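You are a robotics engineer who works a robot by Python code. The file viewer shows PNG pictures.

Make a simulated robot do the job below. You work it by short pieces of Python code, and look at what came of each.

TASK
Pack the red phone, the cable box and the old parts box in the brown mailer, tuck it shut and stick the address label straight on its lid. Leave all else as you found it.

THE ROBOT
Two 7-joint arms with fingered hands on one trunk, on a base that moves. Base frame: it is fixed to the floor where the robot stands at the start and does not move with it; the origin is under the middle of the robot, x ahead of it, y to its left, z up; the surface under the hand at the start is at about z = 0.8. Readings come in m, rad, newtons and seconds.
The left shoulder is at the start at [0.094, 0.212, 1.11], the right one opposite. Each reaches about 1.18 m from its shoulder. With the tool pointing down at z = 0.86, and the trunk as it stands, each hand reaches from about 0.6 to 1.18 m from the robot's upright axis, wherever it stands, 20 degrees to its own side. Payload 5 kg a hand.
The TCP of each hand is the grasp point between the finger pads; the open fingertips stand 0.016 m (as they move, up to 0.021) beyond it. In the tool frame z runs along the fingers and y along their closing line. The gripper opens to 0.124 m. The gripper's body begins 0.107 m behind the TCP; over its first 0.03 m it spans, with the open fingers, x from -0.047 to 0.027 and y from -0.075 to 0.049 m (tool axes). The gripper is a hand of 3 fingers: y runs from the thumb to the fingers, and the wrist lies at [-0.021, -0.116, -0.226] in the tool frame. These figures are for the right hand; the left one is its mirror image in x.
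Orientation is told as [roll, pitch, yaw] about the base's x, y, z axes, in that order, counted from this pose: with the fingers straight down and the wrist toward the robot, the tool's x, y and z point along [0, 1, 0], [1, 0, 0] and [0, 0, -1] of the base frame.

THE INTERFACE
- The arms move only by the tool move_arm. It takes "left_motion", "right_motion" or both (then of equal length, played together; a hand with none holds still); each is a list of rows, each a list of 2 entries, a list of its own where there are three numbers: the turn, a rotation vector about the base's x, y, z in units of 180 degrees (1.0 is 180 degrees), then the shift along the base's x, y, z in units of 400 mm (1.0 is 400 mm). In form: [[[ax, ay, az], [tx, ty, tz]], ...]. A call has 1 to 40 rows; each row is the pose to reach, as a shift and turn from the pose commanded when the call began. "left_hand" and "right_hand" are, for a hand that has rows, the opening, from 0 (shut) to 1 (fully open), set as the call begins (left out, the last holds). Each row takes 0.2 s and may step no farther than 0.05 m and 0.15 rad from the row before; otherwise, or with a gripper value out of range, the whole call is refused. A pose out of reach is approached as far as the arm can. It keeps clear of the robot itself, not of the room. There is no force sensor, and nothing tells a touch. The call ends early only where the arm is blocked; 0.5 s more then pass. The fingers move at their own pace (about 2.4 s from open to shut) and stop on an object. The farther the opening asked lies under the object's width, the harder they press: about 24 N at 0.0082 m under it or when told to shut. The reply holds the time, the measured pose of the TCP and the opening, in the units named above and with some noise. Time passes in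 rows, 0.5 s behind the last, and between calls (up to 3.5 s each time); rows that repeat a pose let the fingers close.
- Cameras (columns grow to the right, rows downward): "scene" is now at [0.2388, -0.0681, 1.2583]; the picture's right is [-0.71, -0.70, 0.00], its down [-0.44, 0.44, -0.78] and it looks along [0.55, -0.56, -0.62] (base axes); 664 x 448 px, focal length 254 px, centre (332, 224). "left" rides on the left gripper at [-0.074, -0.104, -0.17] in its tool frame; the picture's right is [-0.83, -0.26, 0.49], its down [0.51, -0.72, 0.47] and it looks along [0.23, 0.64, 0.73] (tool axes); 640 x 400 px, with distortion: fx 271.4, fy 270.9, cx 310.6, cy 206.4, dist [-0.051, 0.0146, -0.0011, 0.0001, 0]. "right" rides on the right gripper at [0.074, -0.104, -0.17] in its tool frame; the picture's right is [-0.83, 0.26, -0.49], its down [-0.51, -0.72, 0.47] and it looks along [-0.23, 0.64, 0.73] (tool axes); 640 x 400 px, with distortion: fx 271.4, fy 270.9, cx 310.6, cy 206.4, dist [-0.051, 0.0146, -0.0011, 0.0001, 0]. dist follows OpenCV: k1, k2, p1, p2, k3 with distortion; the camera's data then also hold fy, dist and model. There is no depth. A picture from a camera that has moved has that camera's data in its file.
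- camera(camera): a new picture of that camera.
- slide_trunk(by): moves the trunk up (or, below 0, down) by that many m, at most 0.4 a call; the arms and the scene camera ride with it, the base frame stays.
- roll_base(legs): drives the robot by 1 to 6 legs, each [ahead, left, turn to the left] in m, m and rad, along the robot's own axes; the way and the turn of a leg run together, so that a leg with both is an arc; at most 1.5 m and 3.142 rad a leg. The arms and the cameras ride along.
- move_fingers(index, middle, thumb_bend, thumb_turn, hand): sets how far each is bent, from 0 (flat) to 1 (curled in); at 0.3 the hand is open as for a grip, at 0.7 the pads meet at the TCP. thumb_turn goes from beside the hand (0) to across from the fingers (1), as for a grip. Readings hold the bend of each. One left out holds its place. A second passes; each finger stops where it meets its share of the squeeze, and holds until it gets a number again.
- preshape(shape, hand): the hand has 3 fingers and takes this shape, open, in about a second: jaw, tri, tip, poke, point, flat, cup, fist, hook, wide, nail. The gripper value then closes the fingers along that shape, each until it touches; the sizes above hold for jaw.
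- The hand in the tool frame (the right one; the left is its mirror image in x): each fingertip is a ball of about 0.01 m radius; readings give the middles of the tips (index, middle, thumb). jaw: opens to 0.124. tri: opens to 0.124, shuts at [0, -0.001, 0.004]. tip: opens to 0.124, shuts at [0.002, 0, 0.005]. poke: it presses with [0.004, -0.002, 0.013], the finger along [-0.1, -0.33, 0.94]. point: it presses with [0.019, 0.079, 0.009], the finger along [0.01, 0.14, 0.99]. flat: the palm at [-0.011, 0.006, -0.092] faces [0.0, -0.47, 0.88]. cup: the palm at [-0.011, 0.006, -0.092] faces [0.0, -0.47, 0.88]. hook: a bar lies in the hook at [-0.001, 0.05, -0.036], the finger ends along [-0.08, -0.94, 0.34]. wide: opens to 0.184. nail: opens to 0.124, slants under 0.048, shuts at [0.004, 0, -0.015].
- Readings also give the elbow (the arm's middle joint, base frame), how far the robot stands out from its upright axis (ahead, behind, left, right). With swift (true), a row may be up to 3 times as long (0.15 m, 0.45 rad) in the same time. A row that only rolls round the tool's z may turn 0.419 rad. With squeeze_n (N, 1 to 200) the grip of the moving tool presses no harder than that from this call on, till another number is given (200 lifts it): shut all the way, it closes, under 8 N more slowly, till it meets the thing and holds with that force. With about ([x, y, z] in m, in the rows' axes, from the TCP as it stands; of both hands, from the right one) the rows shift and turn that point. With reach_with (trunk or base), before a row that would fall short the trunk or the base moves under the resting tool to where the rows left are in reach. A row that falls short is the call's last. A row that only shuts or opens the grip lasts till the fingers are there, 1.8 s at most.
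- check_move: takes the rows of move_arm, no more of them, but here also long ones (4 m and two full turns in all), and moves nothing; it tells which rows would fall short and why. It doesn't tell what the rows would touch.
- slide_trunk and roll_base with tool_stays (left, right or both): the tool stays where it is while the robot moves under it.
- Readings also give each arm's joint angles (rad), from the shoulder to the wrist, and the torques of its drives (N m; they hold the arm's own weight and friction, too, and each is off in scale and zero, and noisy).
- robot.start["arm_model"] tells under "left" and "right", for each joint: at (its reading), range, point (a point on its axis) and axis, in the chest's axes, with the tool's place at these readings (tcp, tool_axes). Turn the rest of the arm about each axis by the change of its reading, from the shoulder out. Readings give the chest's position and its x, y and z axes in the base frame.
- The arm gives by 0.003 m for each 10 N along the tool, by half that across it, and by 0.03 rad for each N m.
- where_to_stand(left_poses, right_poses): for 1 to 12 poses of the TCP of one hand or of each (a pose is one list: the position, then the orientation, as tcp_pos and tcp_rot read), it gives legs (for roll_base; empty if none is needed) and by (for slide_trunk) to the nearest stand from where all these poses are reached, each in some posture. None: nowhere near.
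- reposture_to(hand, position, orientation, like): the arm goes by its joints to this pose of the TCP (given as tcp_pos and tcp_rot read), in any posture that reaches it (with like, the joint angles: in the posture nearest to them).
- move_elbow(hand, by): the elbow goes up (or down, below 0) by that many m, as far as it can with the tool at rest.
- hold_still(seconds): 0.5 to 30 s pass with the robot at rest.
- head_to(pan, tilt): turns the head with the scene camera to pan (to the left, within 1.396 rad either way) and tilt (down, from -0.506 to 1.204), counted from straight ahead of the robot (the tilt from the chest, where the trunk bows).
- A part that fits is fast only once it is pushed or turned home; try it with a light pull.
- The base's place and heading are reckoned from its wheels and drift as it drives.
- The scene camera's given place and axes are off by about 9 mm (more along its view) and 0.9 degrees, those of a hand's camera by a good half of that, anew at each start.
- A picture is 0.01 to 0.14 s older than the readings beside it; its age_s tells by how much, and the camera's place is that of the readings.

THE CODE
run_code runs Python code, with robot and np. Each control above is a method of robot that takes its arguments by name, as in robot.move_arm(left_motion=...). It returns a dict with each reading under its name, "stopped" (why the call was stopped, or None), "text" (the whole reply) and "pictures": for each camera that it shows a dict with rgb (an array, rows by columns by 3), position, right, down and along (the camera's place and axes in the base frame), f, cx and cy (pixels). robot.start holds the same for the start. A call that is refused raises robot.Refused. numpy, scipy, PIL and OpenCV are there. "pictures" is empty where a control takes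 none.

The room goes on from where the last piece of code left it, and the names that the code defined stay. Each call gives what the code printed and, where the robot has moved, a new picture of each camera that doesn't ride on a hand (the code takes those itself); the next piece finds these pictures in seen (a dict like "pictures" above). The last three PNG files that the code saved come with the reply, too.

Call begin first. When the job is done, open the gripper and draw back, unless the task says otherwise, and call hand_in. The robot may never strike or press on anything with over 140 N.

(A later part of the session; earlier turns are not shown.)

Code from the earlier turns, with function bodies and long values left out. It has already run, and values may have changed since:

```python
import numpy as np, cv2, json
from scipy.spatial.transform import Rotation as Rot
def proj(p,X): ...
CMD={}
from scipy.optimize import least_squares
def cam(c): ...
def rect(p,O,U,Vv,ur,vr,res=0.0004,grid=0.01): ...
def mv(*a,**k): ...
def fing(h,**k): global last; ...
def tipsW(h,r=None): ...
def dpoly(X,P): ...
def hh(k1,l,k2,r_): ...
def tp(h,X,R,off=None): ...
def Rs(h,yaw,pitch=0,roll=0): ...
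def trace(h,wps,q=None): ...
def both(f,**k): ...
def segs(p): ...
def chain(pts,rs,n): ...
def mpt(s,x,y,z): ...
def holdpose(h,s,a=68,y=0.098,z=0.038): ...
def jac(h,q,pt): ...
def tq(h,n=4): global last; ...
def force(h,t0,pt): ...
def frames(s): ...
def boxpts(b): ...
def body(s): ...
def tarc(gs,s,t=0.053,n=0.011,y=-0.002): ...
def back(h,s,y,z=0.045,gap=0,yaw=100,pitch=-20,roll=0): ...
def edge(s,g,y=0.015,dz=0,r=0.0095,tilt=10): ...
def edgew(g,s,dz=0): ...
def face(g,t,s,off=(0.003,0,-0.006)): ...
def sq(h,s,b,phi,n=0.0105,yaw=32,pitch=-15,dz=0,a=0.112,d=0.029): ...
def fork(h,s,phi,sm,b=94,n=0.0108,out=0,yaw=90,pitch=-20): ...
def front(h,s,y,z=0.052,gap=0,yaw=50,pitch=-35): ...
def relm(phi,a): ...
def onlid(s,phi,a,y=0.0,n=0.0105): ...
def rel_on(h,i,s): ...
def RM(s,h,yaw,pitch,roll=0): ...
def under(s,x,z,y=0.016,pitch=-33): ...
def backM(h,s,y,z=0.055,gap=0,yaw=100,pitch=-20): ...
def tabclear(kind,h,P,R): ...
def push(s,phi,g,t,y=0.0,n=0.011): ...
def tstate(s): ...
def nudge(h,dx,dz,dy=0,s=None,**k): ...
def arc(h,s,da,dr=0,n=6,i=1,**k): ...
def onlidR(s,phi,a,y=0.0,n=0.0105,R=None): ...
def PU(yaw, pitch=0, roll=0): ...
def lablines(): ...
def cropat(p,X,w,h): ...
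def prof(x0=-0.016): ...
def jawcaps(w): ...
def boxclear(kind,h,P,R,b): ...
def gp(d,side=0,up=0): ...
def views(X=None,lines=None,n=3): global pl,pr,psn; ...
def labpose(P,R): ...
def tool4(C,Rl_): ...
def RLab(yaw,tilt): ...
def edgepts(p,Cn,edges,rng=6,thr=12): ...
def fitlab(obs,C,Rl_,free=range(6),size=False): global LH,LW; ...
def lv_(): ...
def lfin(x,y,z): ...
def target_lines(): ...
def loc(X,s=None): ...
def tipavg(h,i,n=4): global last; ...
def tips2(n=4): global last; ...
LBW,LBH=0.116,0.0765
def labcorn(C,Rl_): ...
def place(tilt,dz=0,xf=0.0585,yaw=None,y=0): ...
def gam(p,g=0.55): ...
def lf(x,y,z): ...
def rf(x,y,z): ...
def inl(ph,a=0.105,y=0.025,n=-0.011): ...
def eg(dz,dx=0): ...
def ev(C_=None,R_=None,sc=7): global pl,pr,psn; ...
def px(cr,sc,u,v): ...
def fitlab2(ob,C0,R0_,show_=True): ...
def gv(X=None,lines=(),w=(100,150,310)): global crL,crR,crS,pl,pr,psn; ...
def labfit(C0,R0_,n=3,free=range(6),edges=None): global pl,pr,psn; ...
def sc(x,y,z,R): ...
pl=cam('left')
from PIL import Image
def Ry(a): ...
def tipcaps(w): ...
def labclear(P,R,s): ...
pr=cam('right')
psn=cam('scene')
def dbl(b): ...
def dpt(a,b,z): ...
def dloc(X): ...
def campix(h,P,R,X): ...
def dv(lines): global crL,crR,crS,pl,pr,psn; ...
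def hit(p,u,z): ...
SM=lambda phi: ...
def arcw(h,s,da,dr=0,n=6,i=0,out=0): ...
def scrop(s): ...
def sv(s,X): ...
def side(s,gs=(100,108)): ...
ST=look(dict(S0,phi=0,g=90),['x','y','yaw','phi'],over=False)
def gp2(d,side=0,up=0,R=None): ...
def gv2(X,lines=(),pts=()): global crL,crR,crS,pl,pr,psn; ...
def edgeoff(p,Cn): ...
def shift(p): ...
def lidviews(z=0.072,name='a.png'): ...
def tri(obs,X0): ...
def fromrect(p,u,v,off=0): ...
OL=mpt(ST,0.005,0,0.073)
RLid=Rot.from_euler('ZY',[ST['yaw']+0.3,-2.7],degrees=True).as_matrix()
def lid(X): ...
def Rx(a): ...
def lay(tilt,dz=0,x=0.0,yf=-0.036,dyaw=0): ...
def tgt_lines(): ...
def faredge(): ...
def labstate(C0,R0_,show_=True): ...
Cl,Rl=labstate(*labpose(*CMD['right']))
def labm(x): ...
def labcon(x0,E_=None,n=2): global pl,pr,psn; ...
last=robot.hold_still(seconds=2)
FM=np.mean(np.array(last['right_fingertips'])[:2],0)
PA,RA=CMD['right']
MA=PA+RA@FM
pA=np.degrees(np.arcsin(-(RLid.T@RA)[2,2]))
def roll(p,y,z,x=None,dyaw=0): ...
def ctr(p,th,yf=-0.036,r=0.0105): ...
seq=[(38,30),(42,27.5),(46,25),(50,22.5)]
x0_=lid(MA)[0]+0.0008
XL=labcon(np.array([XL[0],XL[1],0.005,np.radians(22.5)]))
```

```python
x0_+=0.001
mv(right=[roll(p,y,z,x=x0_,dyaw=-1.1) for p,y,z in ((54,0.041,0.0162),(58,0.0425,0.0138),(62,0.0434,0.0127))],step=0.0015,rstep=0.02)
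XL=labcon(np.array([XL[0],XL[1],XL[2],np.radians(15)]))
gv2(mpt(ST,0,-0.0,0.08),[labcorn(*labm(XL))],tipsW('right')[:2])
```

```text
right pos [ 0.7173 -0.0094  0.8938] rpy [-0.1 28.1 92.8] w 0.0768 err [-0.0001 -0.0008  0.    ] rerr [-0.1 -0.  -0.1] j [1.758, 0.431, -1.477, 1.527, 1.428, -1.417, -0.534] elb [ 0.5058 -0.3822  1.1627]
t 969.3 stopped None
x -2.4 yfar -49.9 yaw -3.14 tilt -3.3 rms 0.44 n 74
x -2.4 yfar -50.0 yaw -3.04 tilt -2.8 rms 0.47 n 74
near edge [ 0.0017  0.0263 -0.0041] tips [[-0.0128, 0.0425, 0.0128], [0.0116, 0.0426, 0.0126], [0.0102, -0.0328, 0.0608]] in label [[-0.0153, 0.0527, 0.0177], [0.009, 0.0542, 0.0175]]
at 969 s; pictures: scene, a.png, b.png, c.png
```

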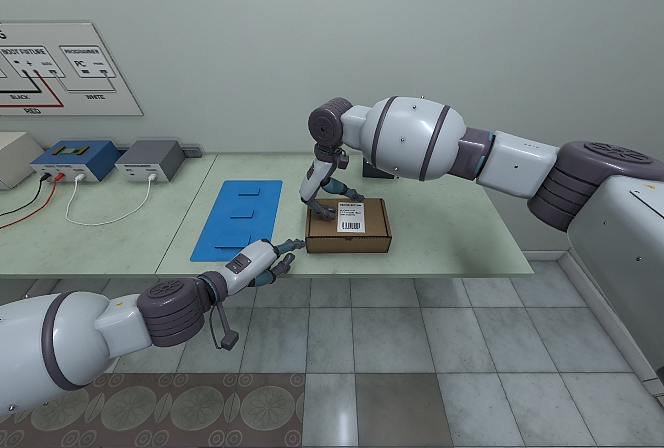

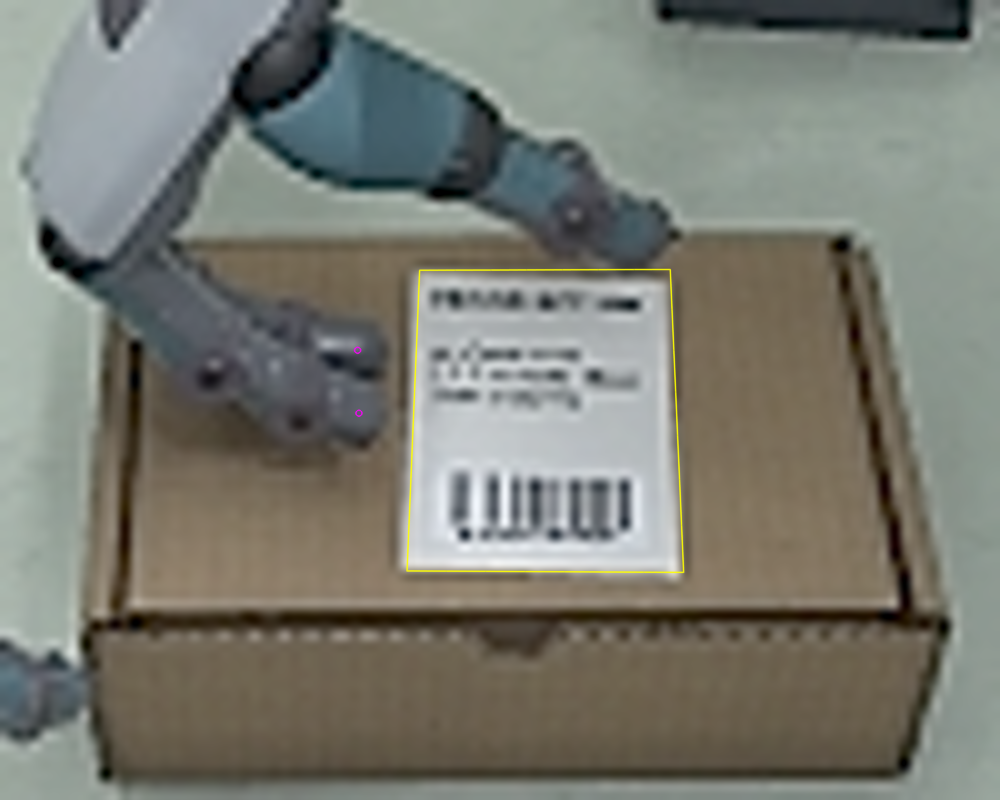

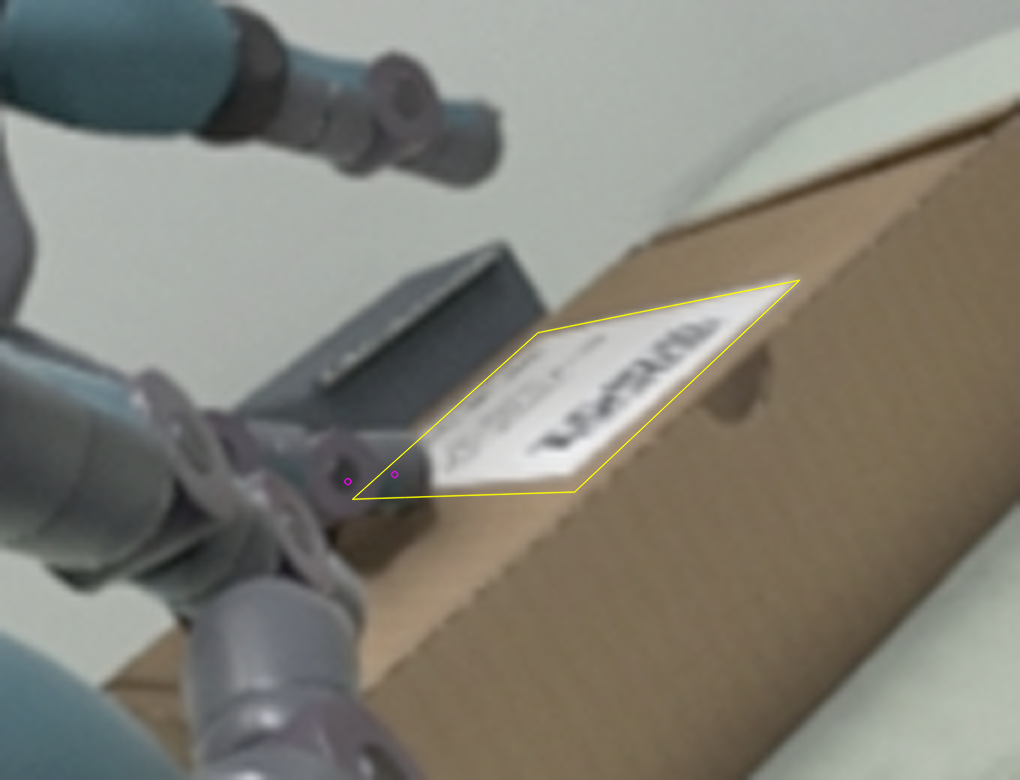

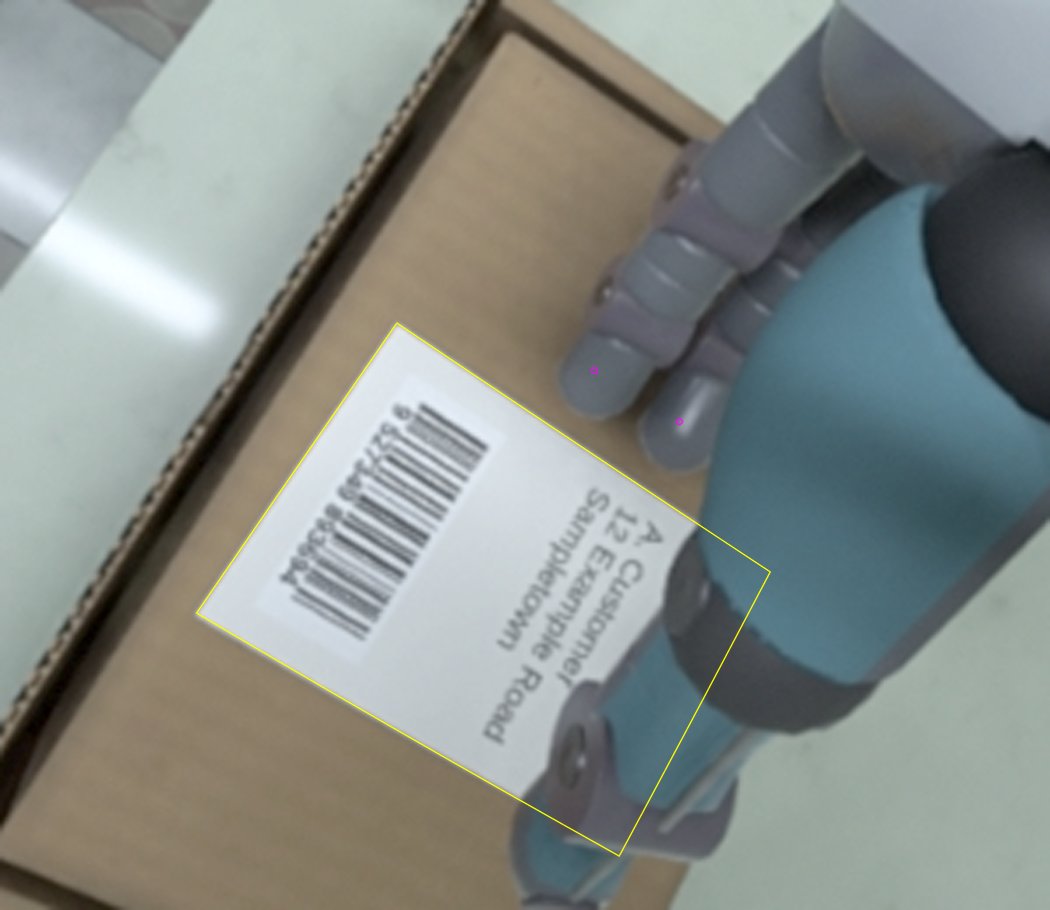

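```python
mv(right=[roll(62,0.047,0.03,x=x0_,dyaw=-1.1),roll(62,0.075,0.06,x=x0_+0.02,dyaw=-1.1)],step=0.008,quiet=True)
def lidrect(p,res=0.00025):
    return rect(gam(p,0.7),OL,-RLid[:,1],RLid[:,0],(-0.125,0.125),(-0.09,0.085),res=res,grid=0)
def measure(cams=('right','scene'),save=True):
    out={}
    for c,nm in zip(cams,'ab'):
        p=cam(c); res=0.00025; im=lidrect(p,res); g=im.astype(float); b=g[...,2]
        m=(cv2.GaussianBlur(b,(0,0),1.5)>150).astype(np.uint8); m[:,:200]=0; m[:,-200:]=0
        def line(fn,ts,lo,hi,sign,ch):
            pts=[]
            for t in ts:
                pr_=np.array([fn(ch,t,s) for s in range(lo,hi)]); pr_=np.convolve(pr_,np.ones(3)/3,'same'); d=sign*np.gradient(pr_)[3:-3]; i=d.argmax(); w=np.clip(d[max(i-3,0):i+4],0,None); pts.append((t,lo+3+(np.arange(max(i-3,0),max(i-3,0)+len(w))*w).sum()/w.sum()))
            pts=np.array(pts); co=np.polyfit(pts[:,0],pts[:,1],1)
            for it in range(3):
                r=pts[:,1]-np.polyval(co,pts[:,0]); k=np.abs(r)<max(1.0,2*np.median(np.abs(r))); co=np.polyfit(pts[k,0],pts[k,1],1)
            return co
        col=lambda ch,t,s:ch[s,t-3:t+4].mean(); row=lambda ch,t,s:ch[t-3:t+4,s].mean()
        R_=g[...,0]
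        front=line(col,range(200,860,20),int((0.085+0.062)/res),int((0.085+0.077)/res),-1,R_)
        rightl=line(row,range(120,600,20),int((0.125+0.098)/res),int((0.125+0.111)/res),-1,R_)
        out[c]=dict(im=im,b=b,line=line,row=row,col=col)
        print(c,'lid front edge yaw %.2f at x %.1f | lid right edge yaw %.2f at y %.1f'%(-np.degrees(np.arctan(front[0])),(0.085-np.polyval(front,500)*res)*1000,np.degrees(np.arctan(rightl[0])),(0.125-np.polyval(rightl,340)*res)*1000))
        if save: Image.fromarray(im).save(nm+'.png')
    return out
M_=measure()
```

```text
code234:12: RuntimeWarning: invalid value encountered in scalar divide
  pr_=np.array([fn(ch,t,s) for s in range(lo,hi)]); pr_=np.convolve(pr_,np.ones(3)/3,'same'); d=sign*np.gradient(pr_)[3:-3]; i=d.argmax(); w=np.clip(d[max(i-3,0):i+4],0,None); pts.append((t,lo+3+(np.arange(max(i-3,0),max(i-3,0)+len(w))*w).sum()/w.sum()))
Traceback (most recent call last):
  File "code234", line 25, in <module>
    M_=measure()
  File "code234", line 20, in measure
    rightl=line(row,range(120,600,20),int((0.125+0.098)/res),int((0.125+0.111)/res),-1,R_)
  File "code234", line 15, in line
    r=pts[:,1]-np.polyval(co,pts[:,0]); k=np.abs(r)<max(1.0,2*np.median(np.abs(r))); co=np.polyfit(pts[k,0],pts[k,1],1)
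                                                                                        ~~~~~~~~~~^^^^^^^^^^^^^^^^^^^^^
TypeError: expected non-empty vector for x
at 972 s; pictures: scene
```

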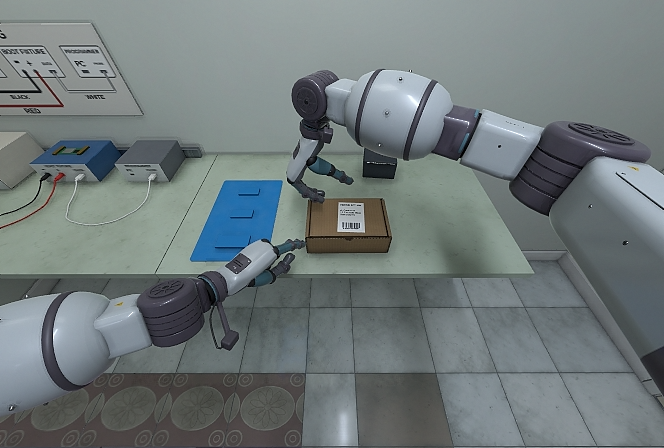

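```python
pr=cam('right'); psn=cam('scene')
Image.fromarray(rect(gam(pr,0.7),OL,-RLid[:,1],RLid[:,0],(-0.125,0.125),(-0.09,0.085),res=0.00025)).save('a.png')
Image.fromarray(rect(gam(psn,0.7),OL,-RLid[:,1],RLid[:,0],(-0.125,0.125),(-0.09,0.085),res=0.00025)).save('b.png')
```

```text
at 972 s; pictures: a.png, b.png
```

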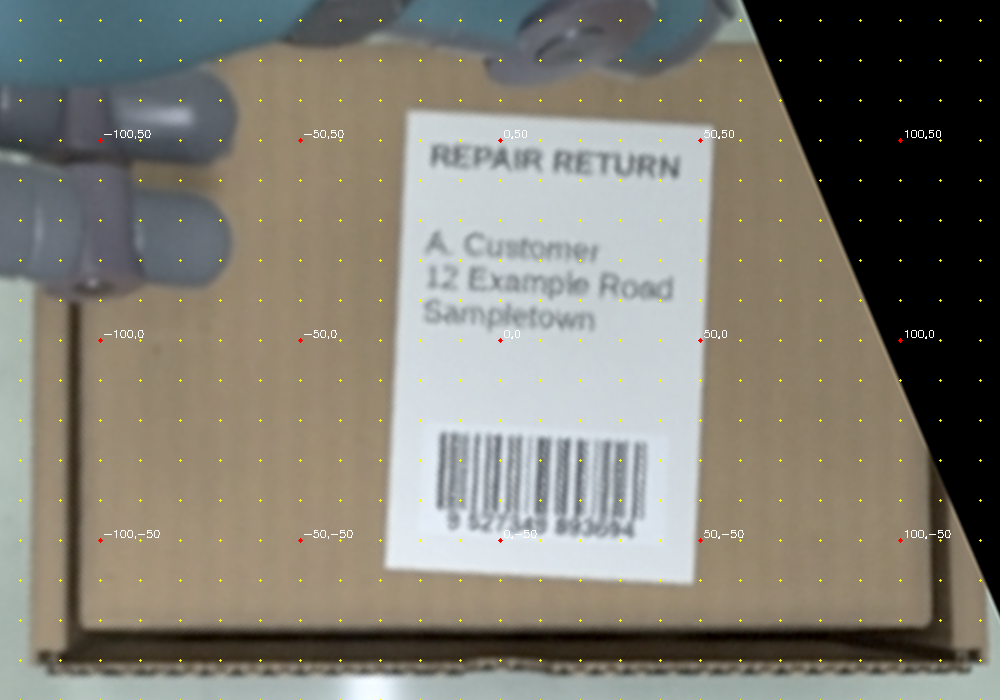

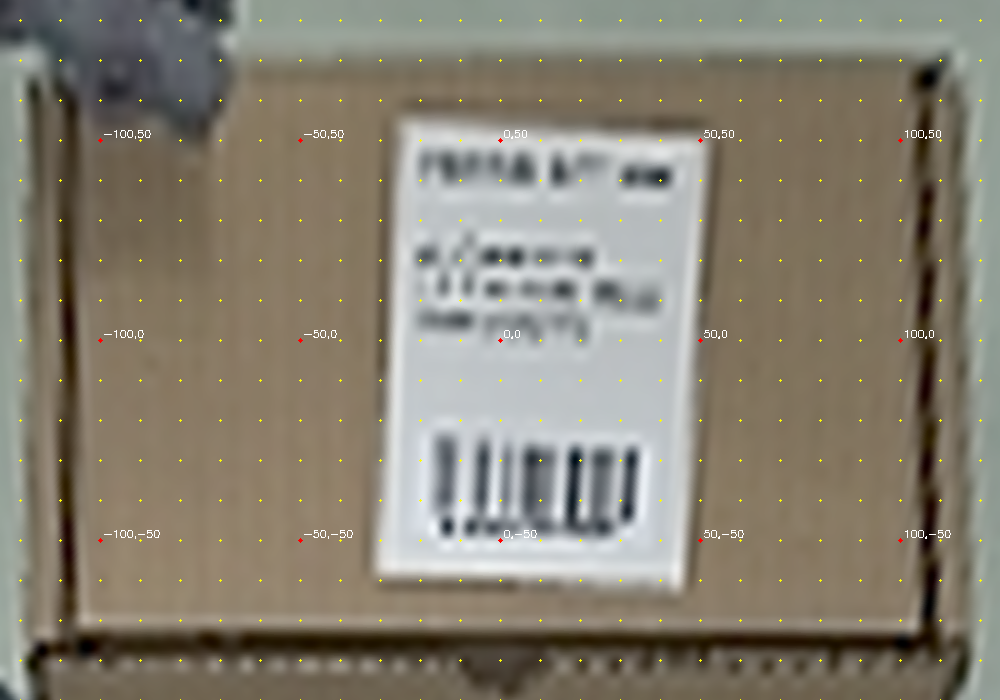

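```python
def labflat(x0,E_=None,n=2,quiet=False):
    E_=E_ or dict(right=[(3,(0.05,0.95)),(0,(0.05,0.9)),(2,(0.3,0.7))])
    xs=[]
    for k in range(n):
        P_={c:cam(c) for c in E_}; x=np.array(xs[-1] if xs else x0,float)
        for rng in (7,3.5,2.5):
            O_=[(P_[c],edgepts(P_[c],labcorn(*labm(np.r_[x,0])),E_[c],rng if c!='scene' else min(rng,3))) for c in E_]
            def f(x):
                Cn=labcorn(*labm(np.r_[x,0])); return np.r_[[(proj(p,Cn[e]+(Cn[e+1]-Cn[e])*t)[0]-u)@nn for p,pts in O_ for e,t,u,nn in pts],(x-x0)*np.array([20,20,1])]
            s_=least_squares(f,x,loss='soft_l1',f_scale=0.4,x_scale=[0.01,0.01,0.1]); x=s_.x
        xs.append(x)
    x=np.mean(xs,0); print('label centre',lid(labm(np.r_[x,0])[0])[:2],'yaw',np.degrees(np.array(xs)[:,2]).round(2),'rms %.2f n %d'%(np.sqrt(np.mean(s_.fun**2)),len(s_.fun))); return x
XF=labflat(np.array([-0.003,-0.051,np.radians(-2.8)]))
FI=np.array(last['right_fingertips'][0])
def idx(x,y,z,p=62,dyaw=18):
    R=roll(p,0,0,dyaw=dyaw)[1]; return (OL+RLid@np.array([x,y,z])-R@FI,R)
w=[idx(-0.03,0.06,0.05),idx(-0.043,0.044,0.025),idx(-0.043,0.042,0.016)]
for a in w: print(lid(a[0]+a[1]@np.array(last['right_fingertips'][1])),hh('point',CMD['left'],'jaw0',a))
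trace('right',w)
mv(right=w[:2],step=0.008,rstep=0.05,quiet=True); mv(right=w[2],step=0.003,quiet=True)
t0=tq('right',3)
for z in (0.014,0.0128,0.0118,0.011):
    mv(right=idx(-0.043,0.042,z),step=0.001,quiet=True); F=force('right',t0,tipsW('right')[0]); print(z,lid(tipsW('right')[0]),last['right_fingertips'][0])
    if F[2]<-3.5: break
XF=labflat(XF)
gv2(mpt(ST,-0.02,0.0,0.075),[labcorn(*labm(np.r_[XF,0]))],tipsW('right')[:2])
```

```text
label centre [-0.001  -0.0124] yaw [-2.62 -2.62] rms 0.17 n 33
[-0.0071  0.0682  0.0497] (57, 'idx2', 'idx0')
[-0.0201  0.0522  0.0247] (41, 'idx2', 'idx0')
[-0.0201  0.0502  0.0157] (39, 'idx2', 'idx0')
right [ 1.8   0.4  -1.46  1.58  1.48 -1.5  -0.78] marg 0.51 0.0 0.0
right [ 1.76  0.44 -1.48  1.63  1.46 -1.47 -0.78] marg 0.54 0.0 0.0
right [ 1.76  0.44 -1.49  1.62  1.45 -1.46 -0.79] marg 0.55 0.0 0.0
dtau [ 0.4 -0.2  0.2  0.1 -0.   0.  -0. ] F [0.1 0.3 0.4]
0.014 [-0.0422  0.0412  0.013 ] [0.0082, 0.009, 0.0049]
dtau [ 0.3  0.1  0.3 -0.1 -0.   0.   0. ] F [0.4 0.1 0.2]
0.0128 [-0.0425  0.0415  0.0137] [0.0082, 0.009, 0.0049]
dtau [ 0.1 -0.3  0.2 -0.1  0.   0.  -0. ] F [0.1 0.3 0.2]
0.0118 [-0.0417  0.0419  0.011 ] [0.0082, 0.009, 0.0049]
dtau [ 0.2 -0.1  0.2  0.3 -0.  -0.   0.1] F [-0.3  0.2  0.4]
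0.011 [-0.0425  0.0419  0.0113] [0.0082, 0.009, 0.0049]
label centre [ 0.0004 -0.0116] yaw [-2.81 -2.79] rms 0.29 n 29
at 988 s; pictures: scene, a.png, b.png, c.png
```

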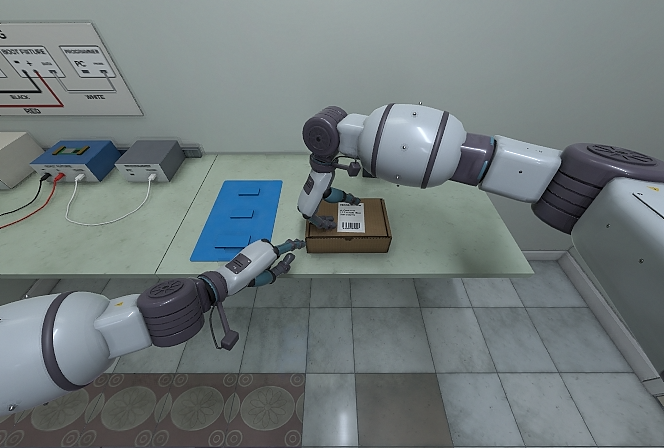

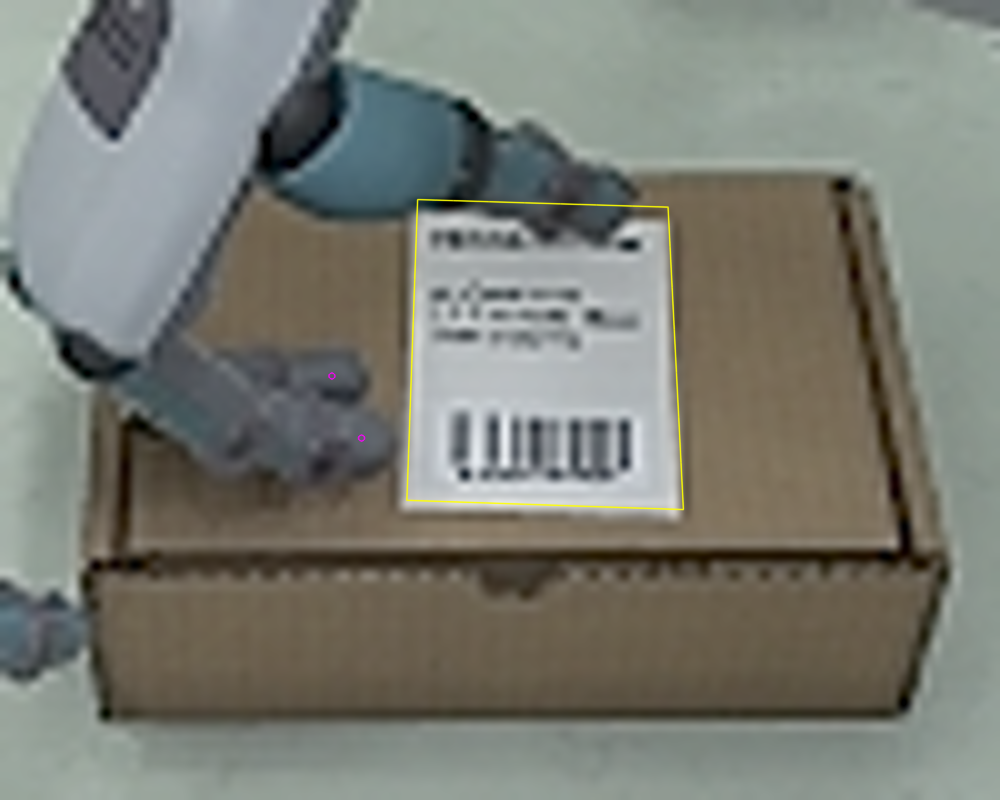

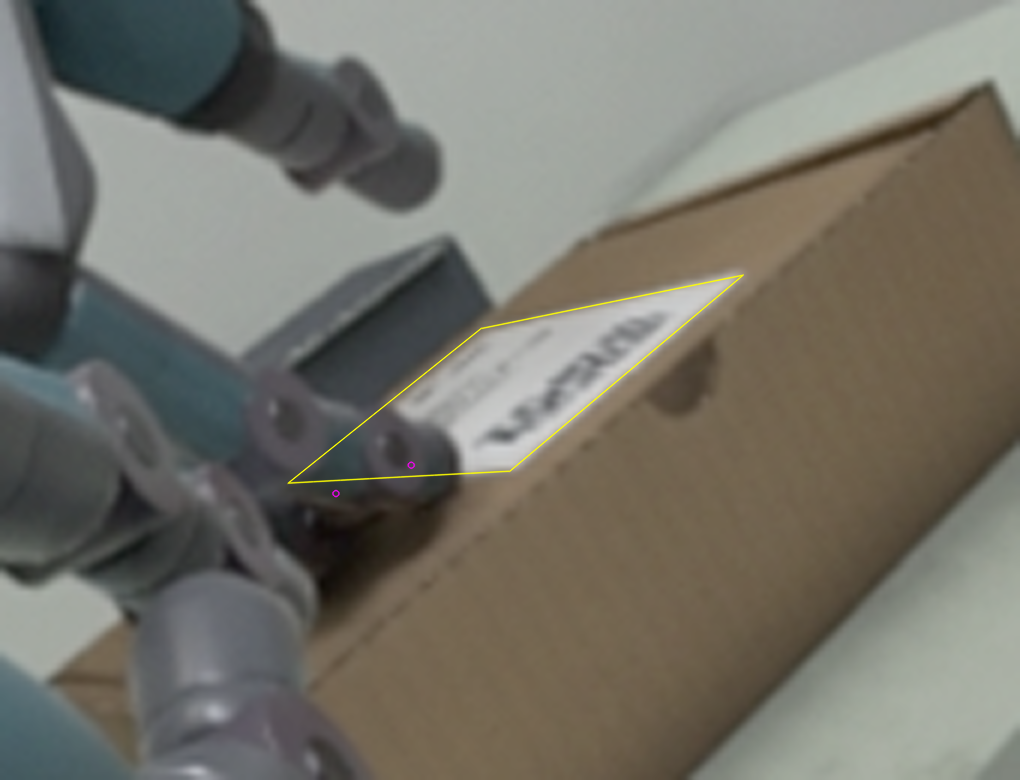

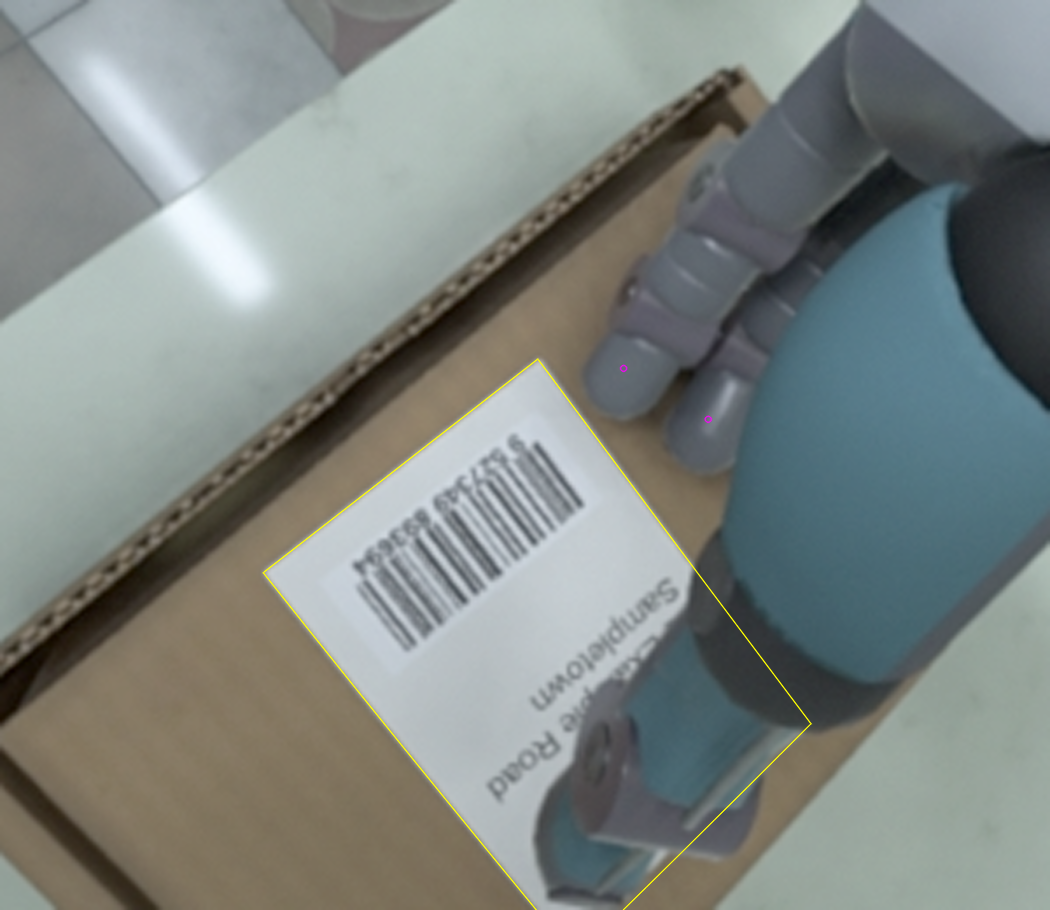

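```python
XF=labflat(XF)
C0=labm(np.r_[XF,0])
print(LBW,LBH,[lid(c) for c in labcorn(*C0)])
print([lid(t) for t in tipsW('right')], [lid(t) for t in tipsW('left')])
gv2(C0[0],lines=[labcorn(*C0)])
```

```text
label centre [ 0.0004 -0.0116] yaw [-2.79 -2.82] rms 0.29 n 29
0.116 0.0765 [array([-0.0594, -0.047 ,  0.    ]), array([ 0.0565, -0.0526, -0.    ]), array([ 0.0602,  0.0238, -0.    ]), array([-0.0556,  0.0295,  0.    ]), array([-0.0594, -0.047 ,  0.    ])]
[array([-0.0425,  0.0419,  0.0113]), array([-0.0196,  0.0501,  0.011 ]), array([ 0.0039, -0.0205,  0.0578])] [array([-0.1232,  0.1213,  0.0337]), array([-0.1956,  0.2077,  0.0546]), array([-0.1678,  0.1459,  0.045 ])]
at 988 s; pictures: a.png, b.png, c.png
```

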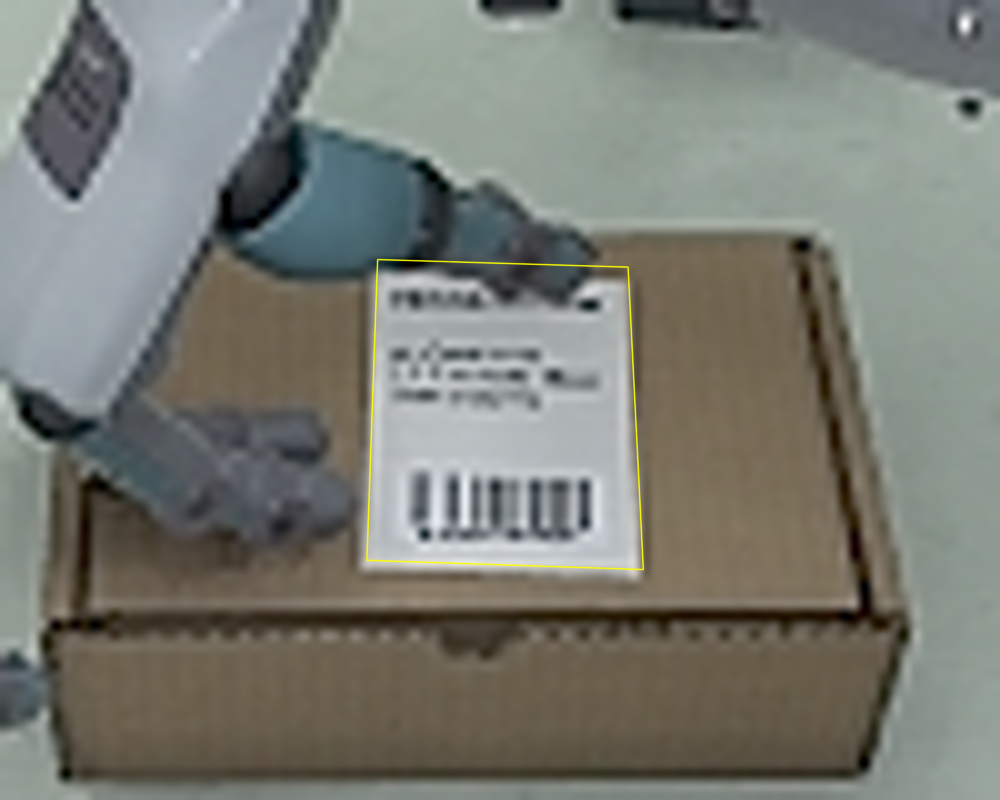

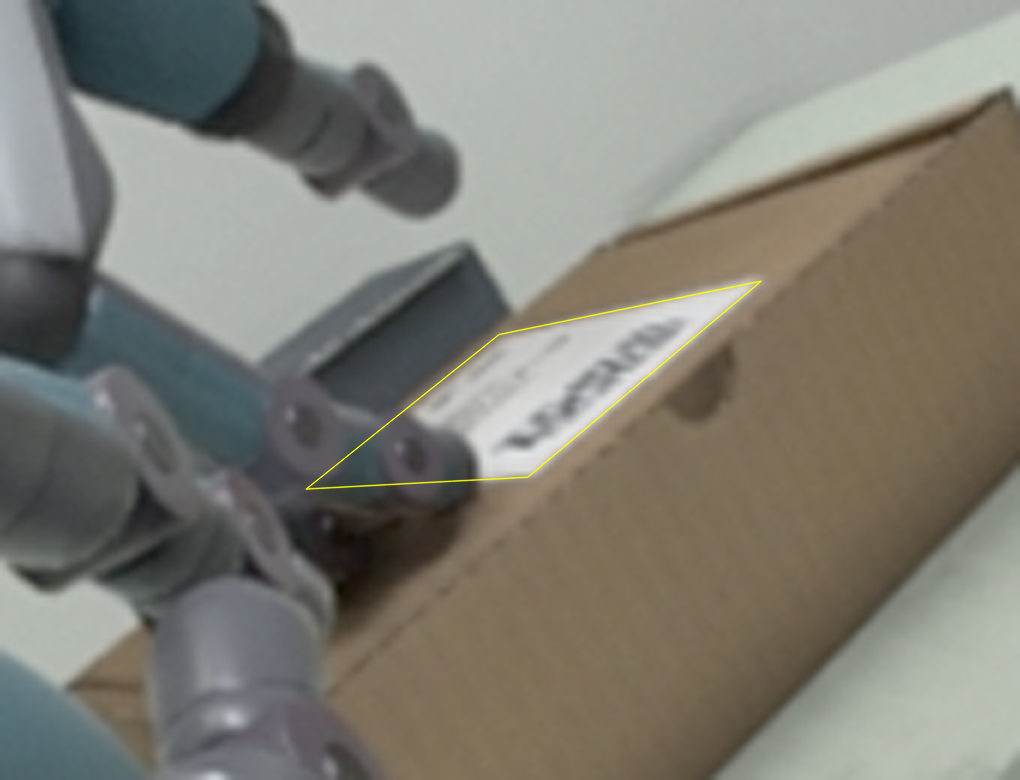

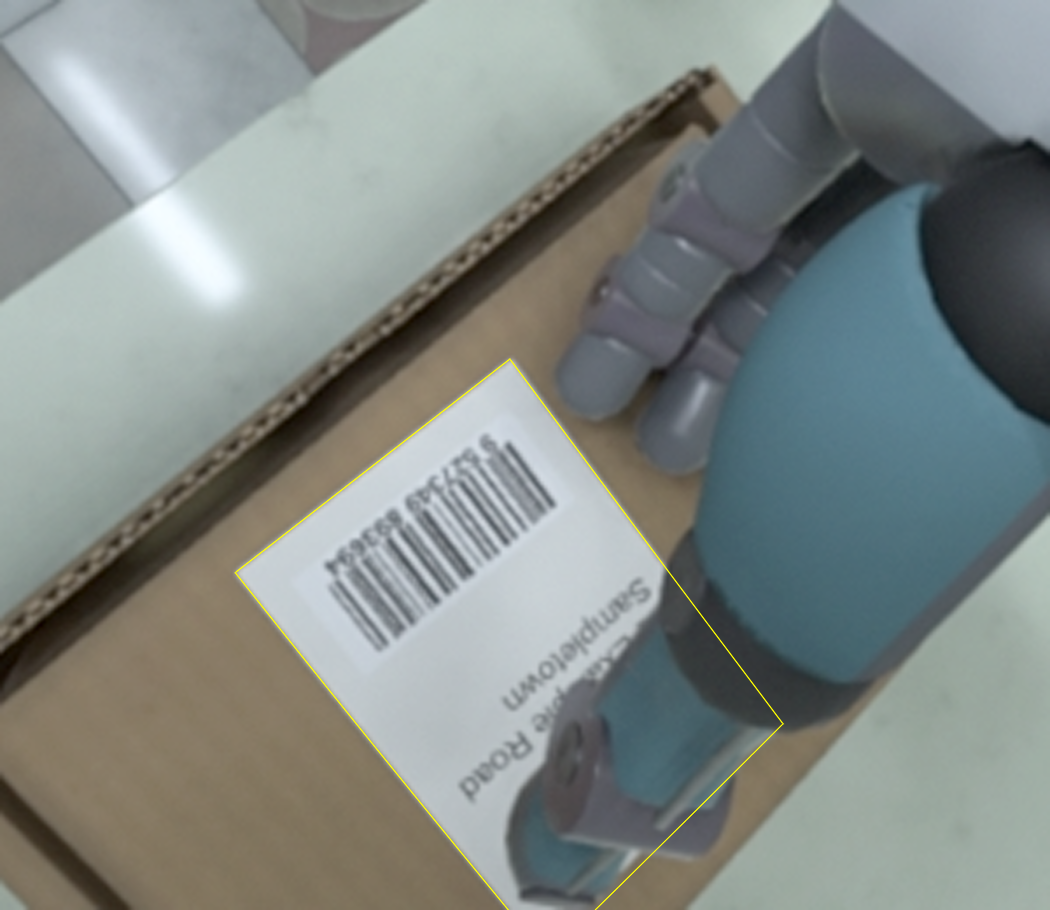

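```python
t0=tq('right',4)
for z in (0.010,0.009):
    mv(right=idx(-0.043,0.040,z),step=0.002,quiet=True)
    print(z,[lid(t) for t in tipsW('right')][:2])
    F=force('right',t0,tipsW('right')[0])
    if F[2]<-1.5 or F[2]>1.5: break
gv2(C0[0],lines=[labcorn(*C0)])
```

```text
0.01 [array([-0.041 ,  0.0398,  0.0089]), array([-0.0181,  0.0479,  0.0085])]
dtau [-0.4  0.4 -0.8 -0.3 -0.1 -0.  -0. ] F [ 0.4 -0.4 -1.3]
0.009 [array([-0.041 ,  0.0398,  0.0088]), array([-0.0181,  0.0479,  0.0084])]
dtau [-1.   0.4 -1.2 -0.4 -0.1 -0.1 -0. ] F [ 0.4 -0.4 -2.1]
at 995 s; pictures: scene, a.png, b.png, c.png
```

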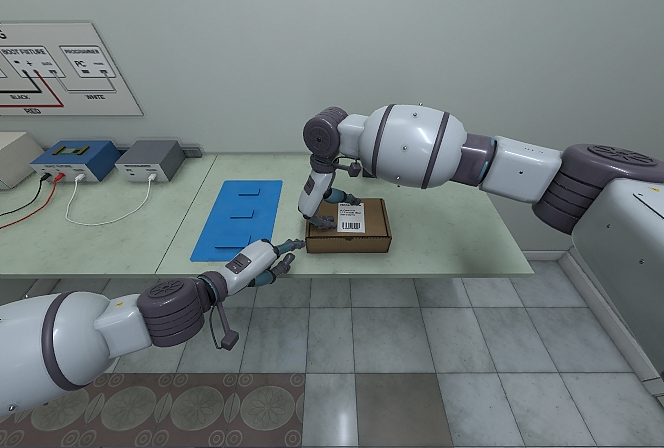

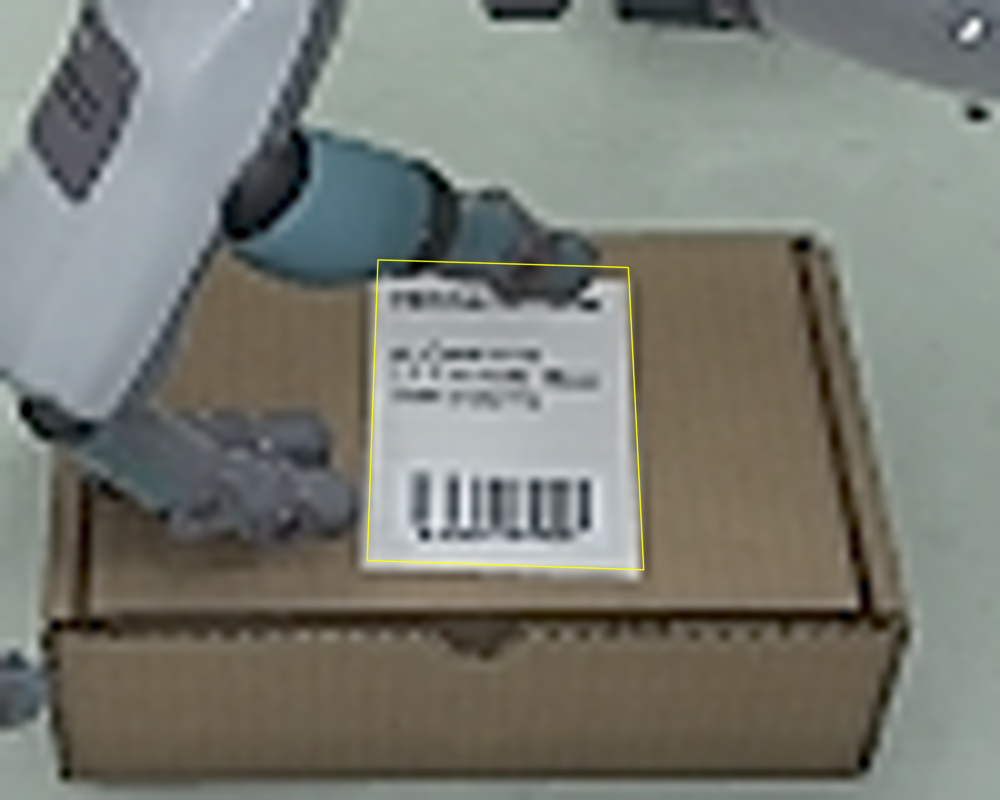

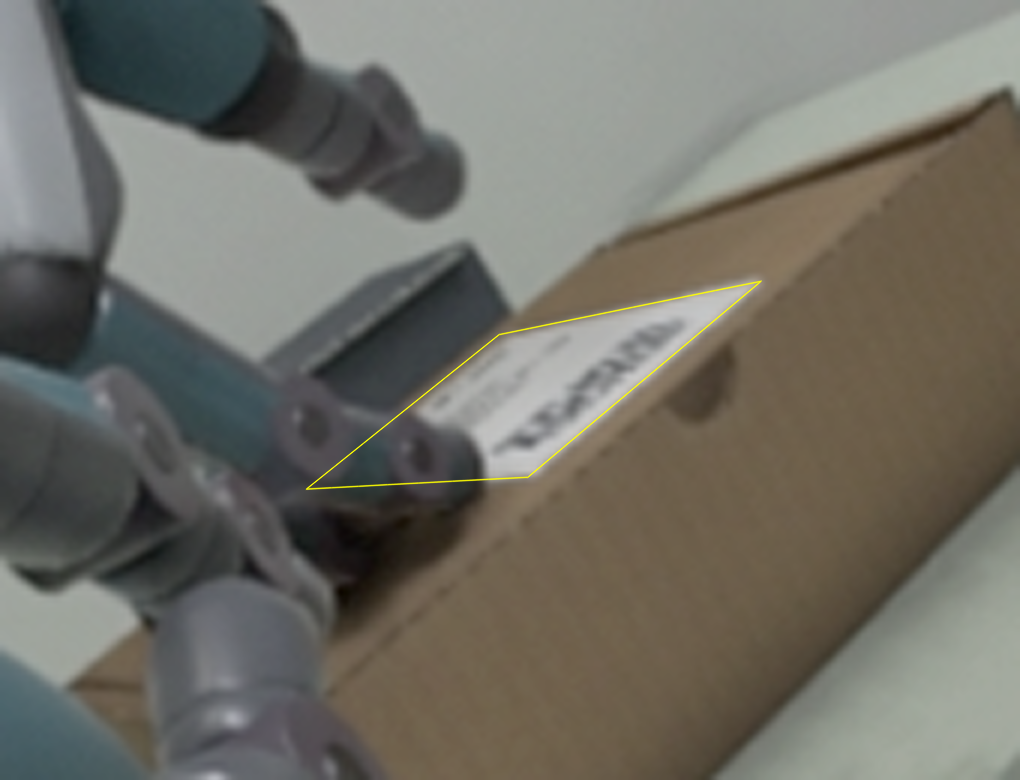

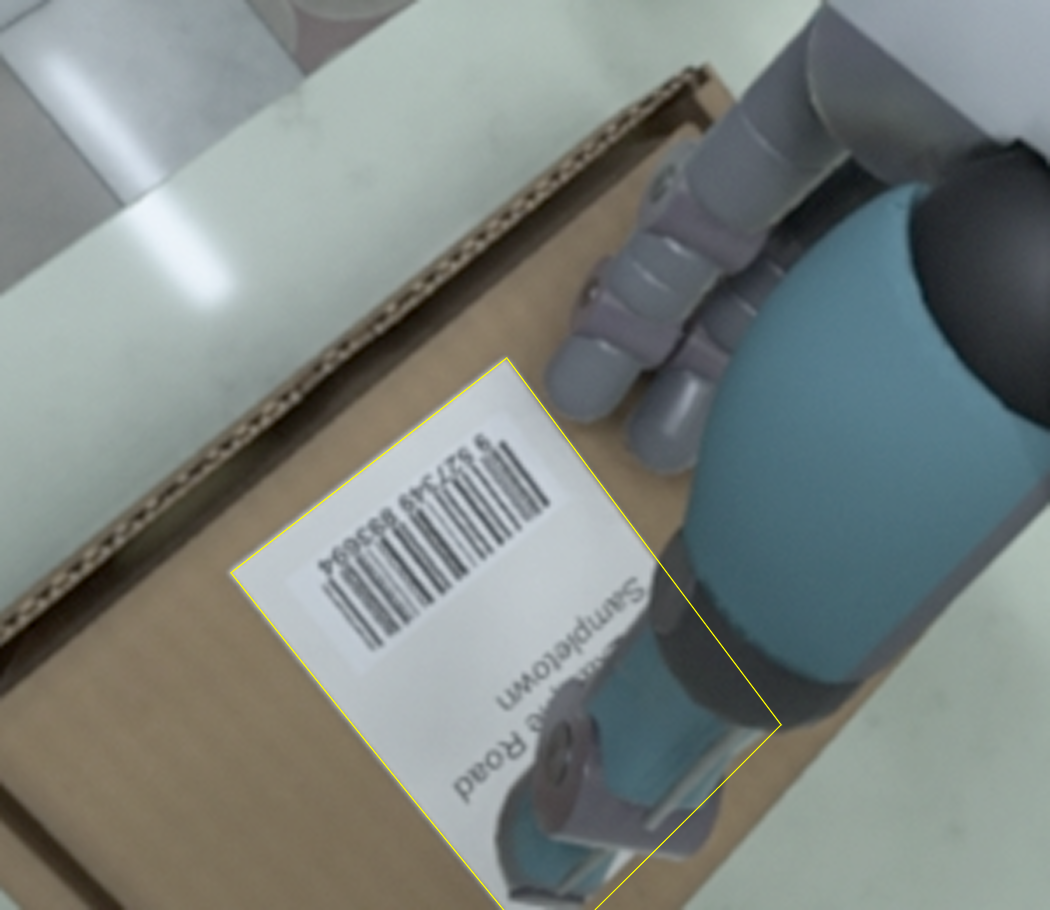

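```python
for y in (0.036,0.033,0.031):
    mv(right=idx(-0.044,y,0.009),step=0.001,quiet=True)
    print(y,[lid(t) for t in tipsW('right')][:2])
    F=force('right',t0,tipsW('right')[0])
    XF=labflat(XF)
    if np.degrees(XF[2])>-1: break
C0=labm(np.r_[XF,0])
gv2(C0[0],lines=[labcorn(*C0)])
```

```text
0.036 [array([-0.044 ,  0.0367,  0.0084]), array([-0.0212,  0.0453,  0.0081])]
dtau [-0.4  0.1 -0.4  0.   0.  -0.  -0. ] F [-0.1 -0.  -0.7]
label centre [-0.0001 -0.0113] yaw [-2.55 -2.56] rms 0.09 n 29
0.033 [array([-0.0425,  0.0329,  0.0103]), array([-0.0209,  0.0408,  0.0089])]
dtau [-0.3 -0.1 -0.1  0.  -0.   0.  -0. ] F [-0.2  0.  -0.4]
label centre [-0.0008 -0.0146] yaw [-1.16 -1.17] rms 0.20 n 28
0.031 [array([-0.0441,  0.0308,  0.0085]), array([-0.0213,  0.0387,  0.0082])]
dtau [-0.2 -0.  -0.1  0.1  0.  -0.  -0.1] F [-0.2 -0.  -0.1]
label centre [-0.0014 -0.0145] yaw [-0.32 -0.33] rms 0.24 n 28
at 1004 s; pictures: scene, a.png, b.png, c.png
```

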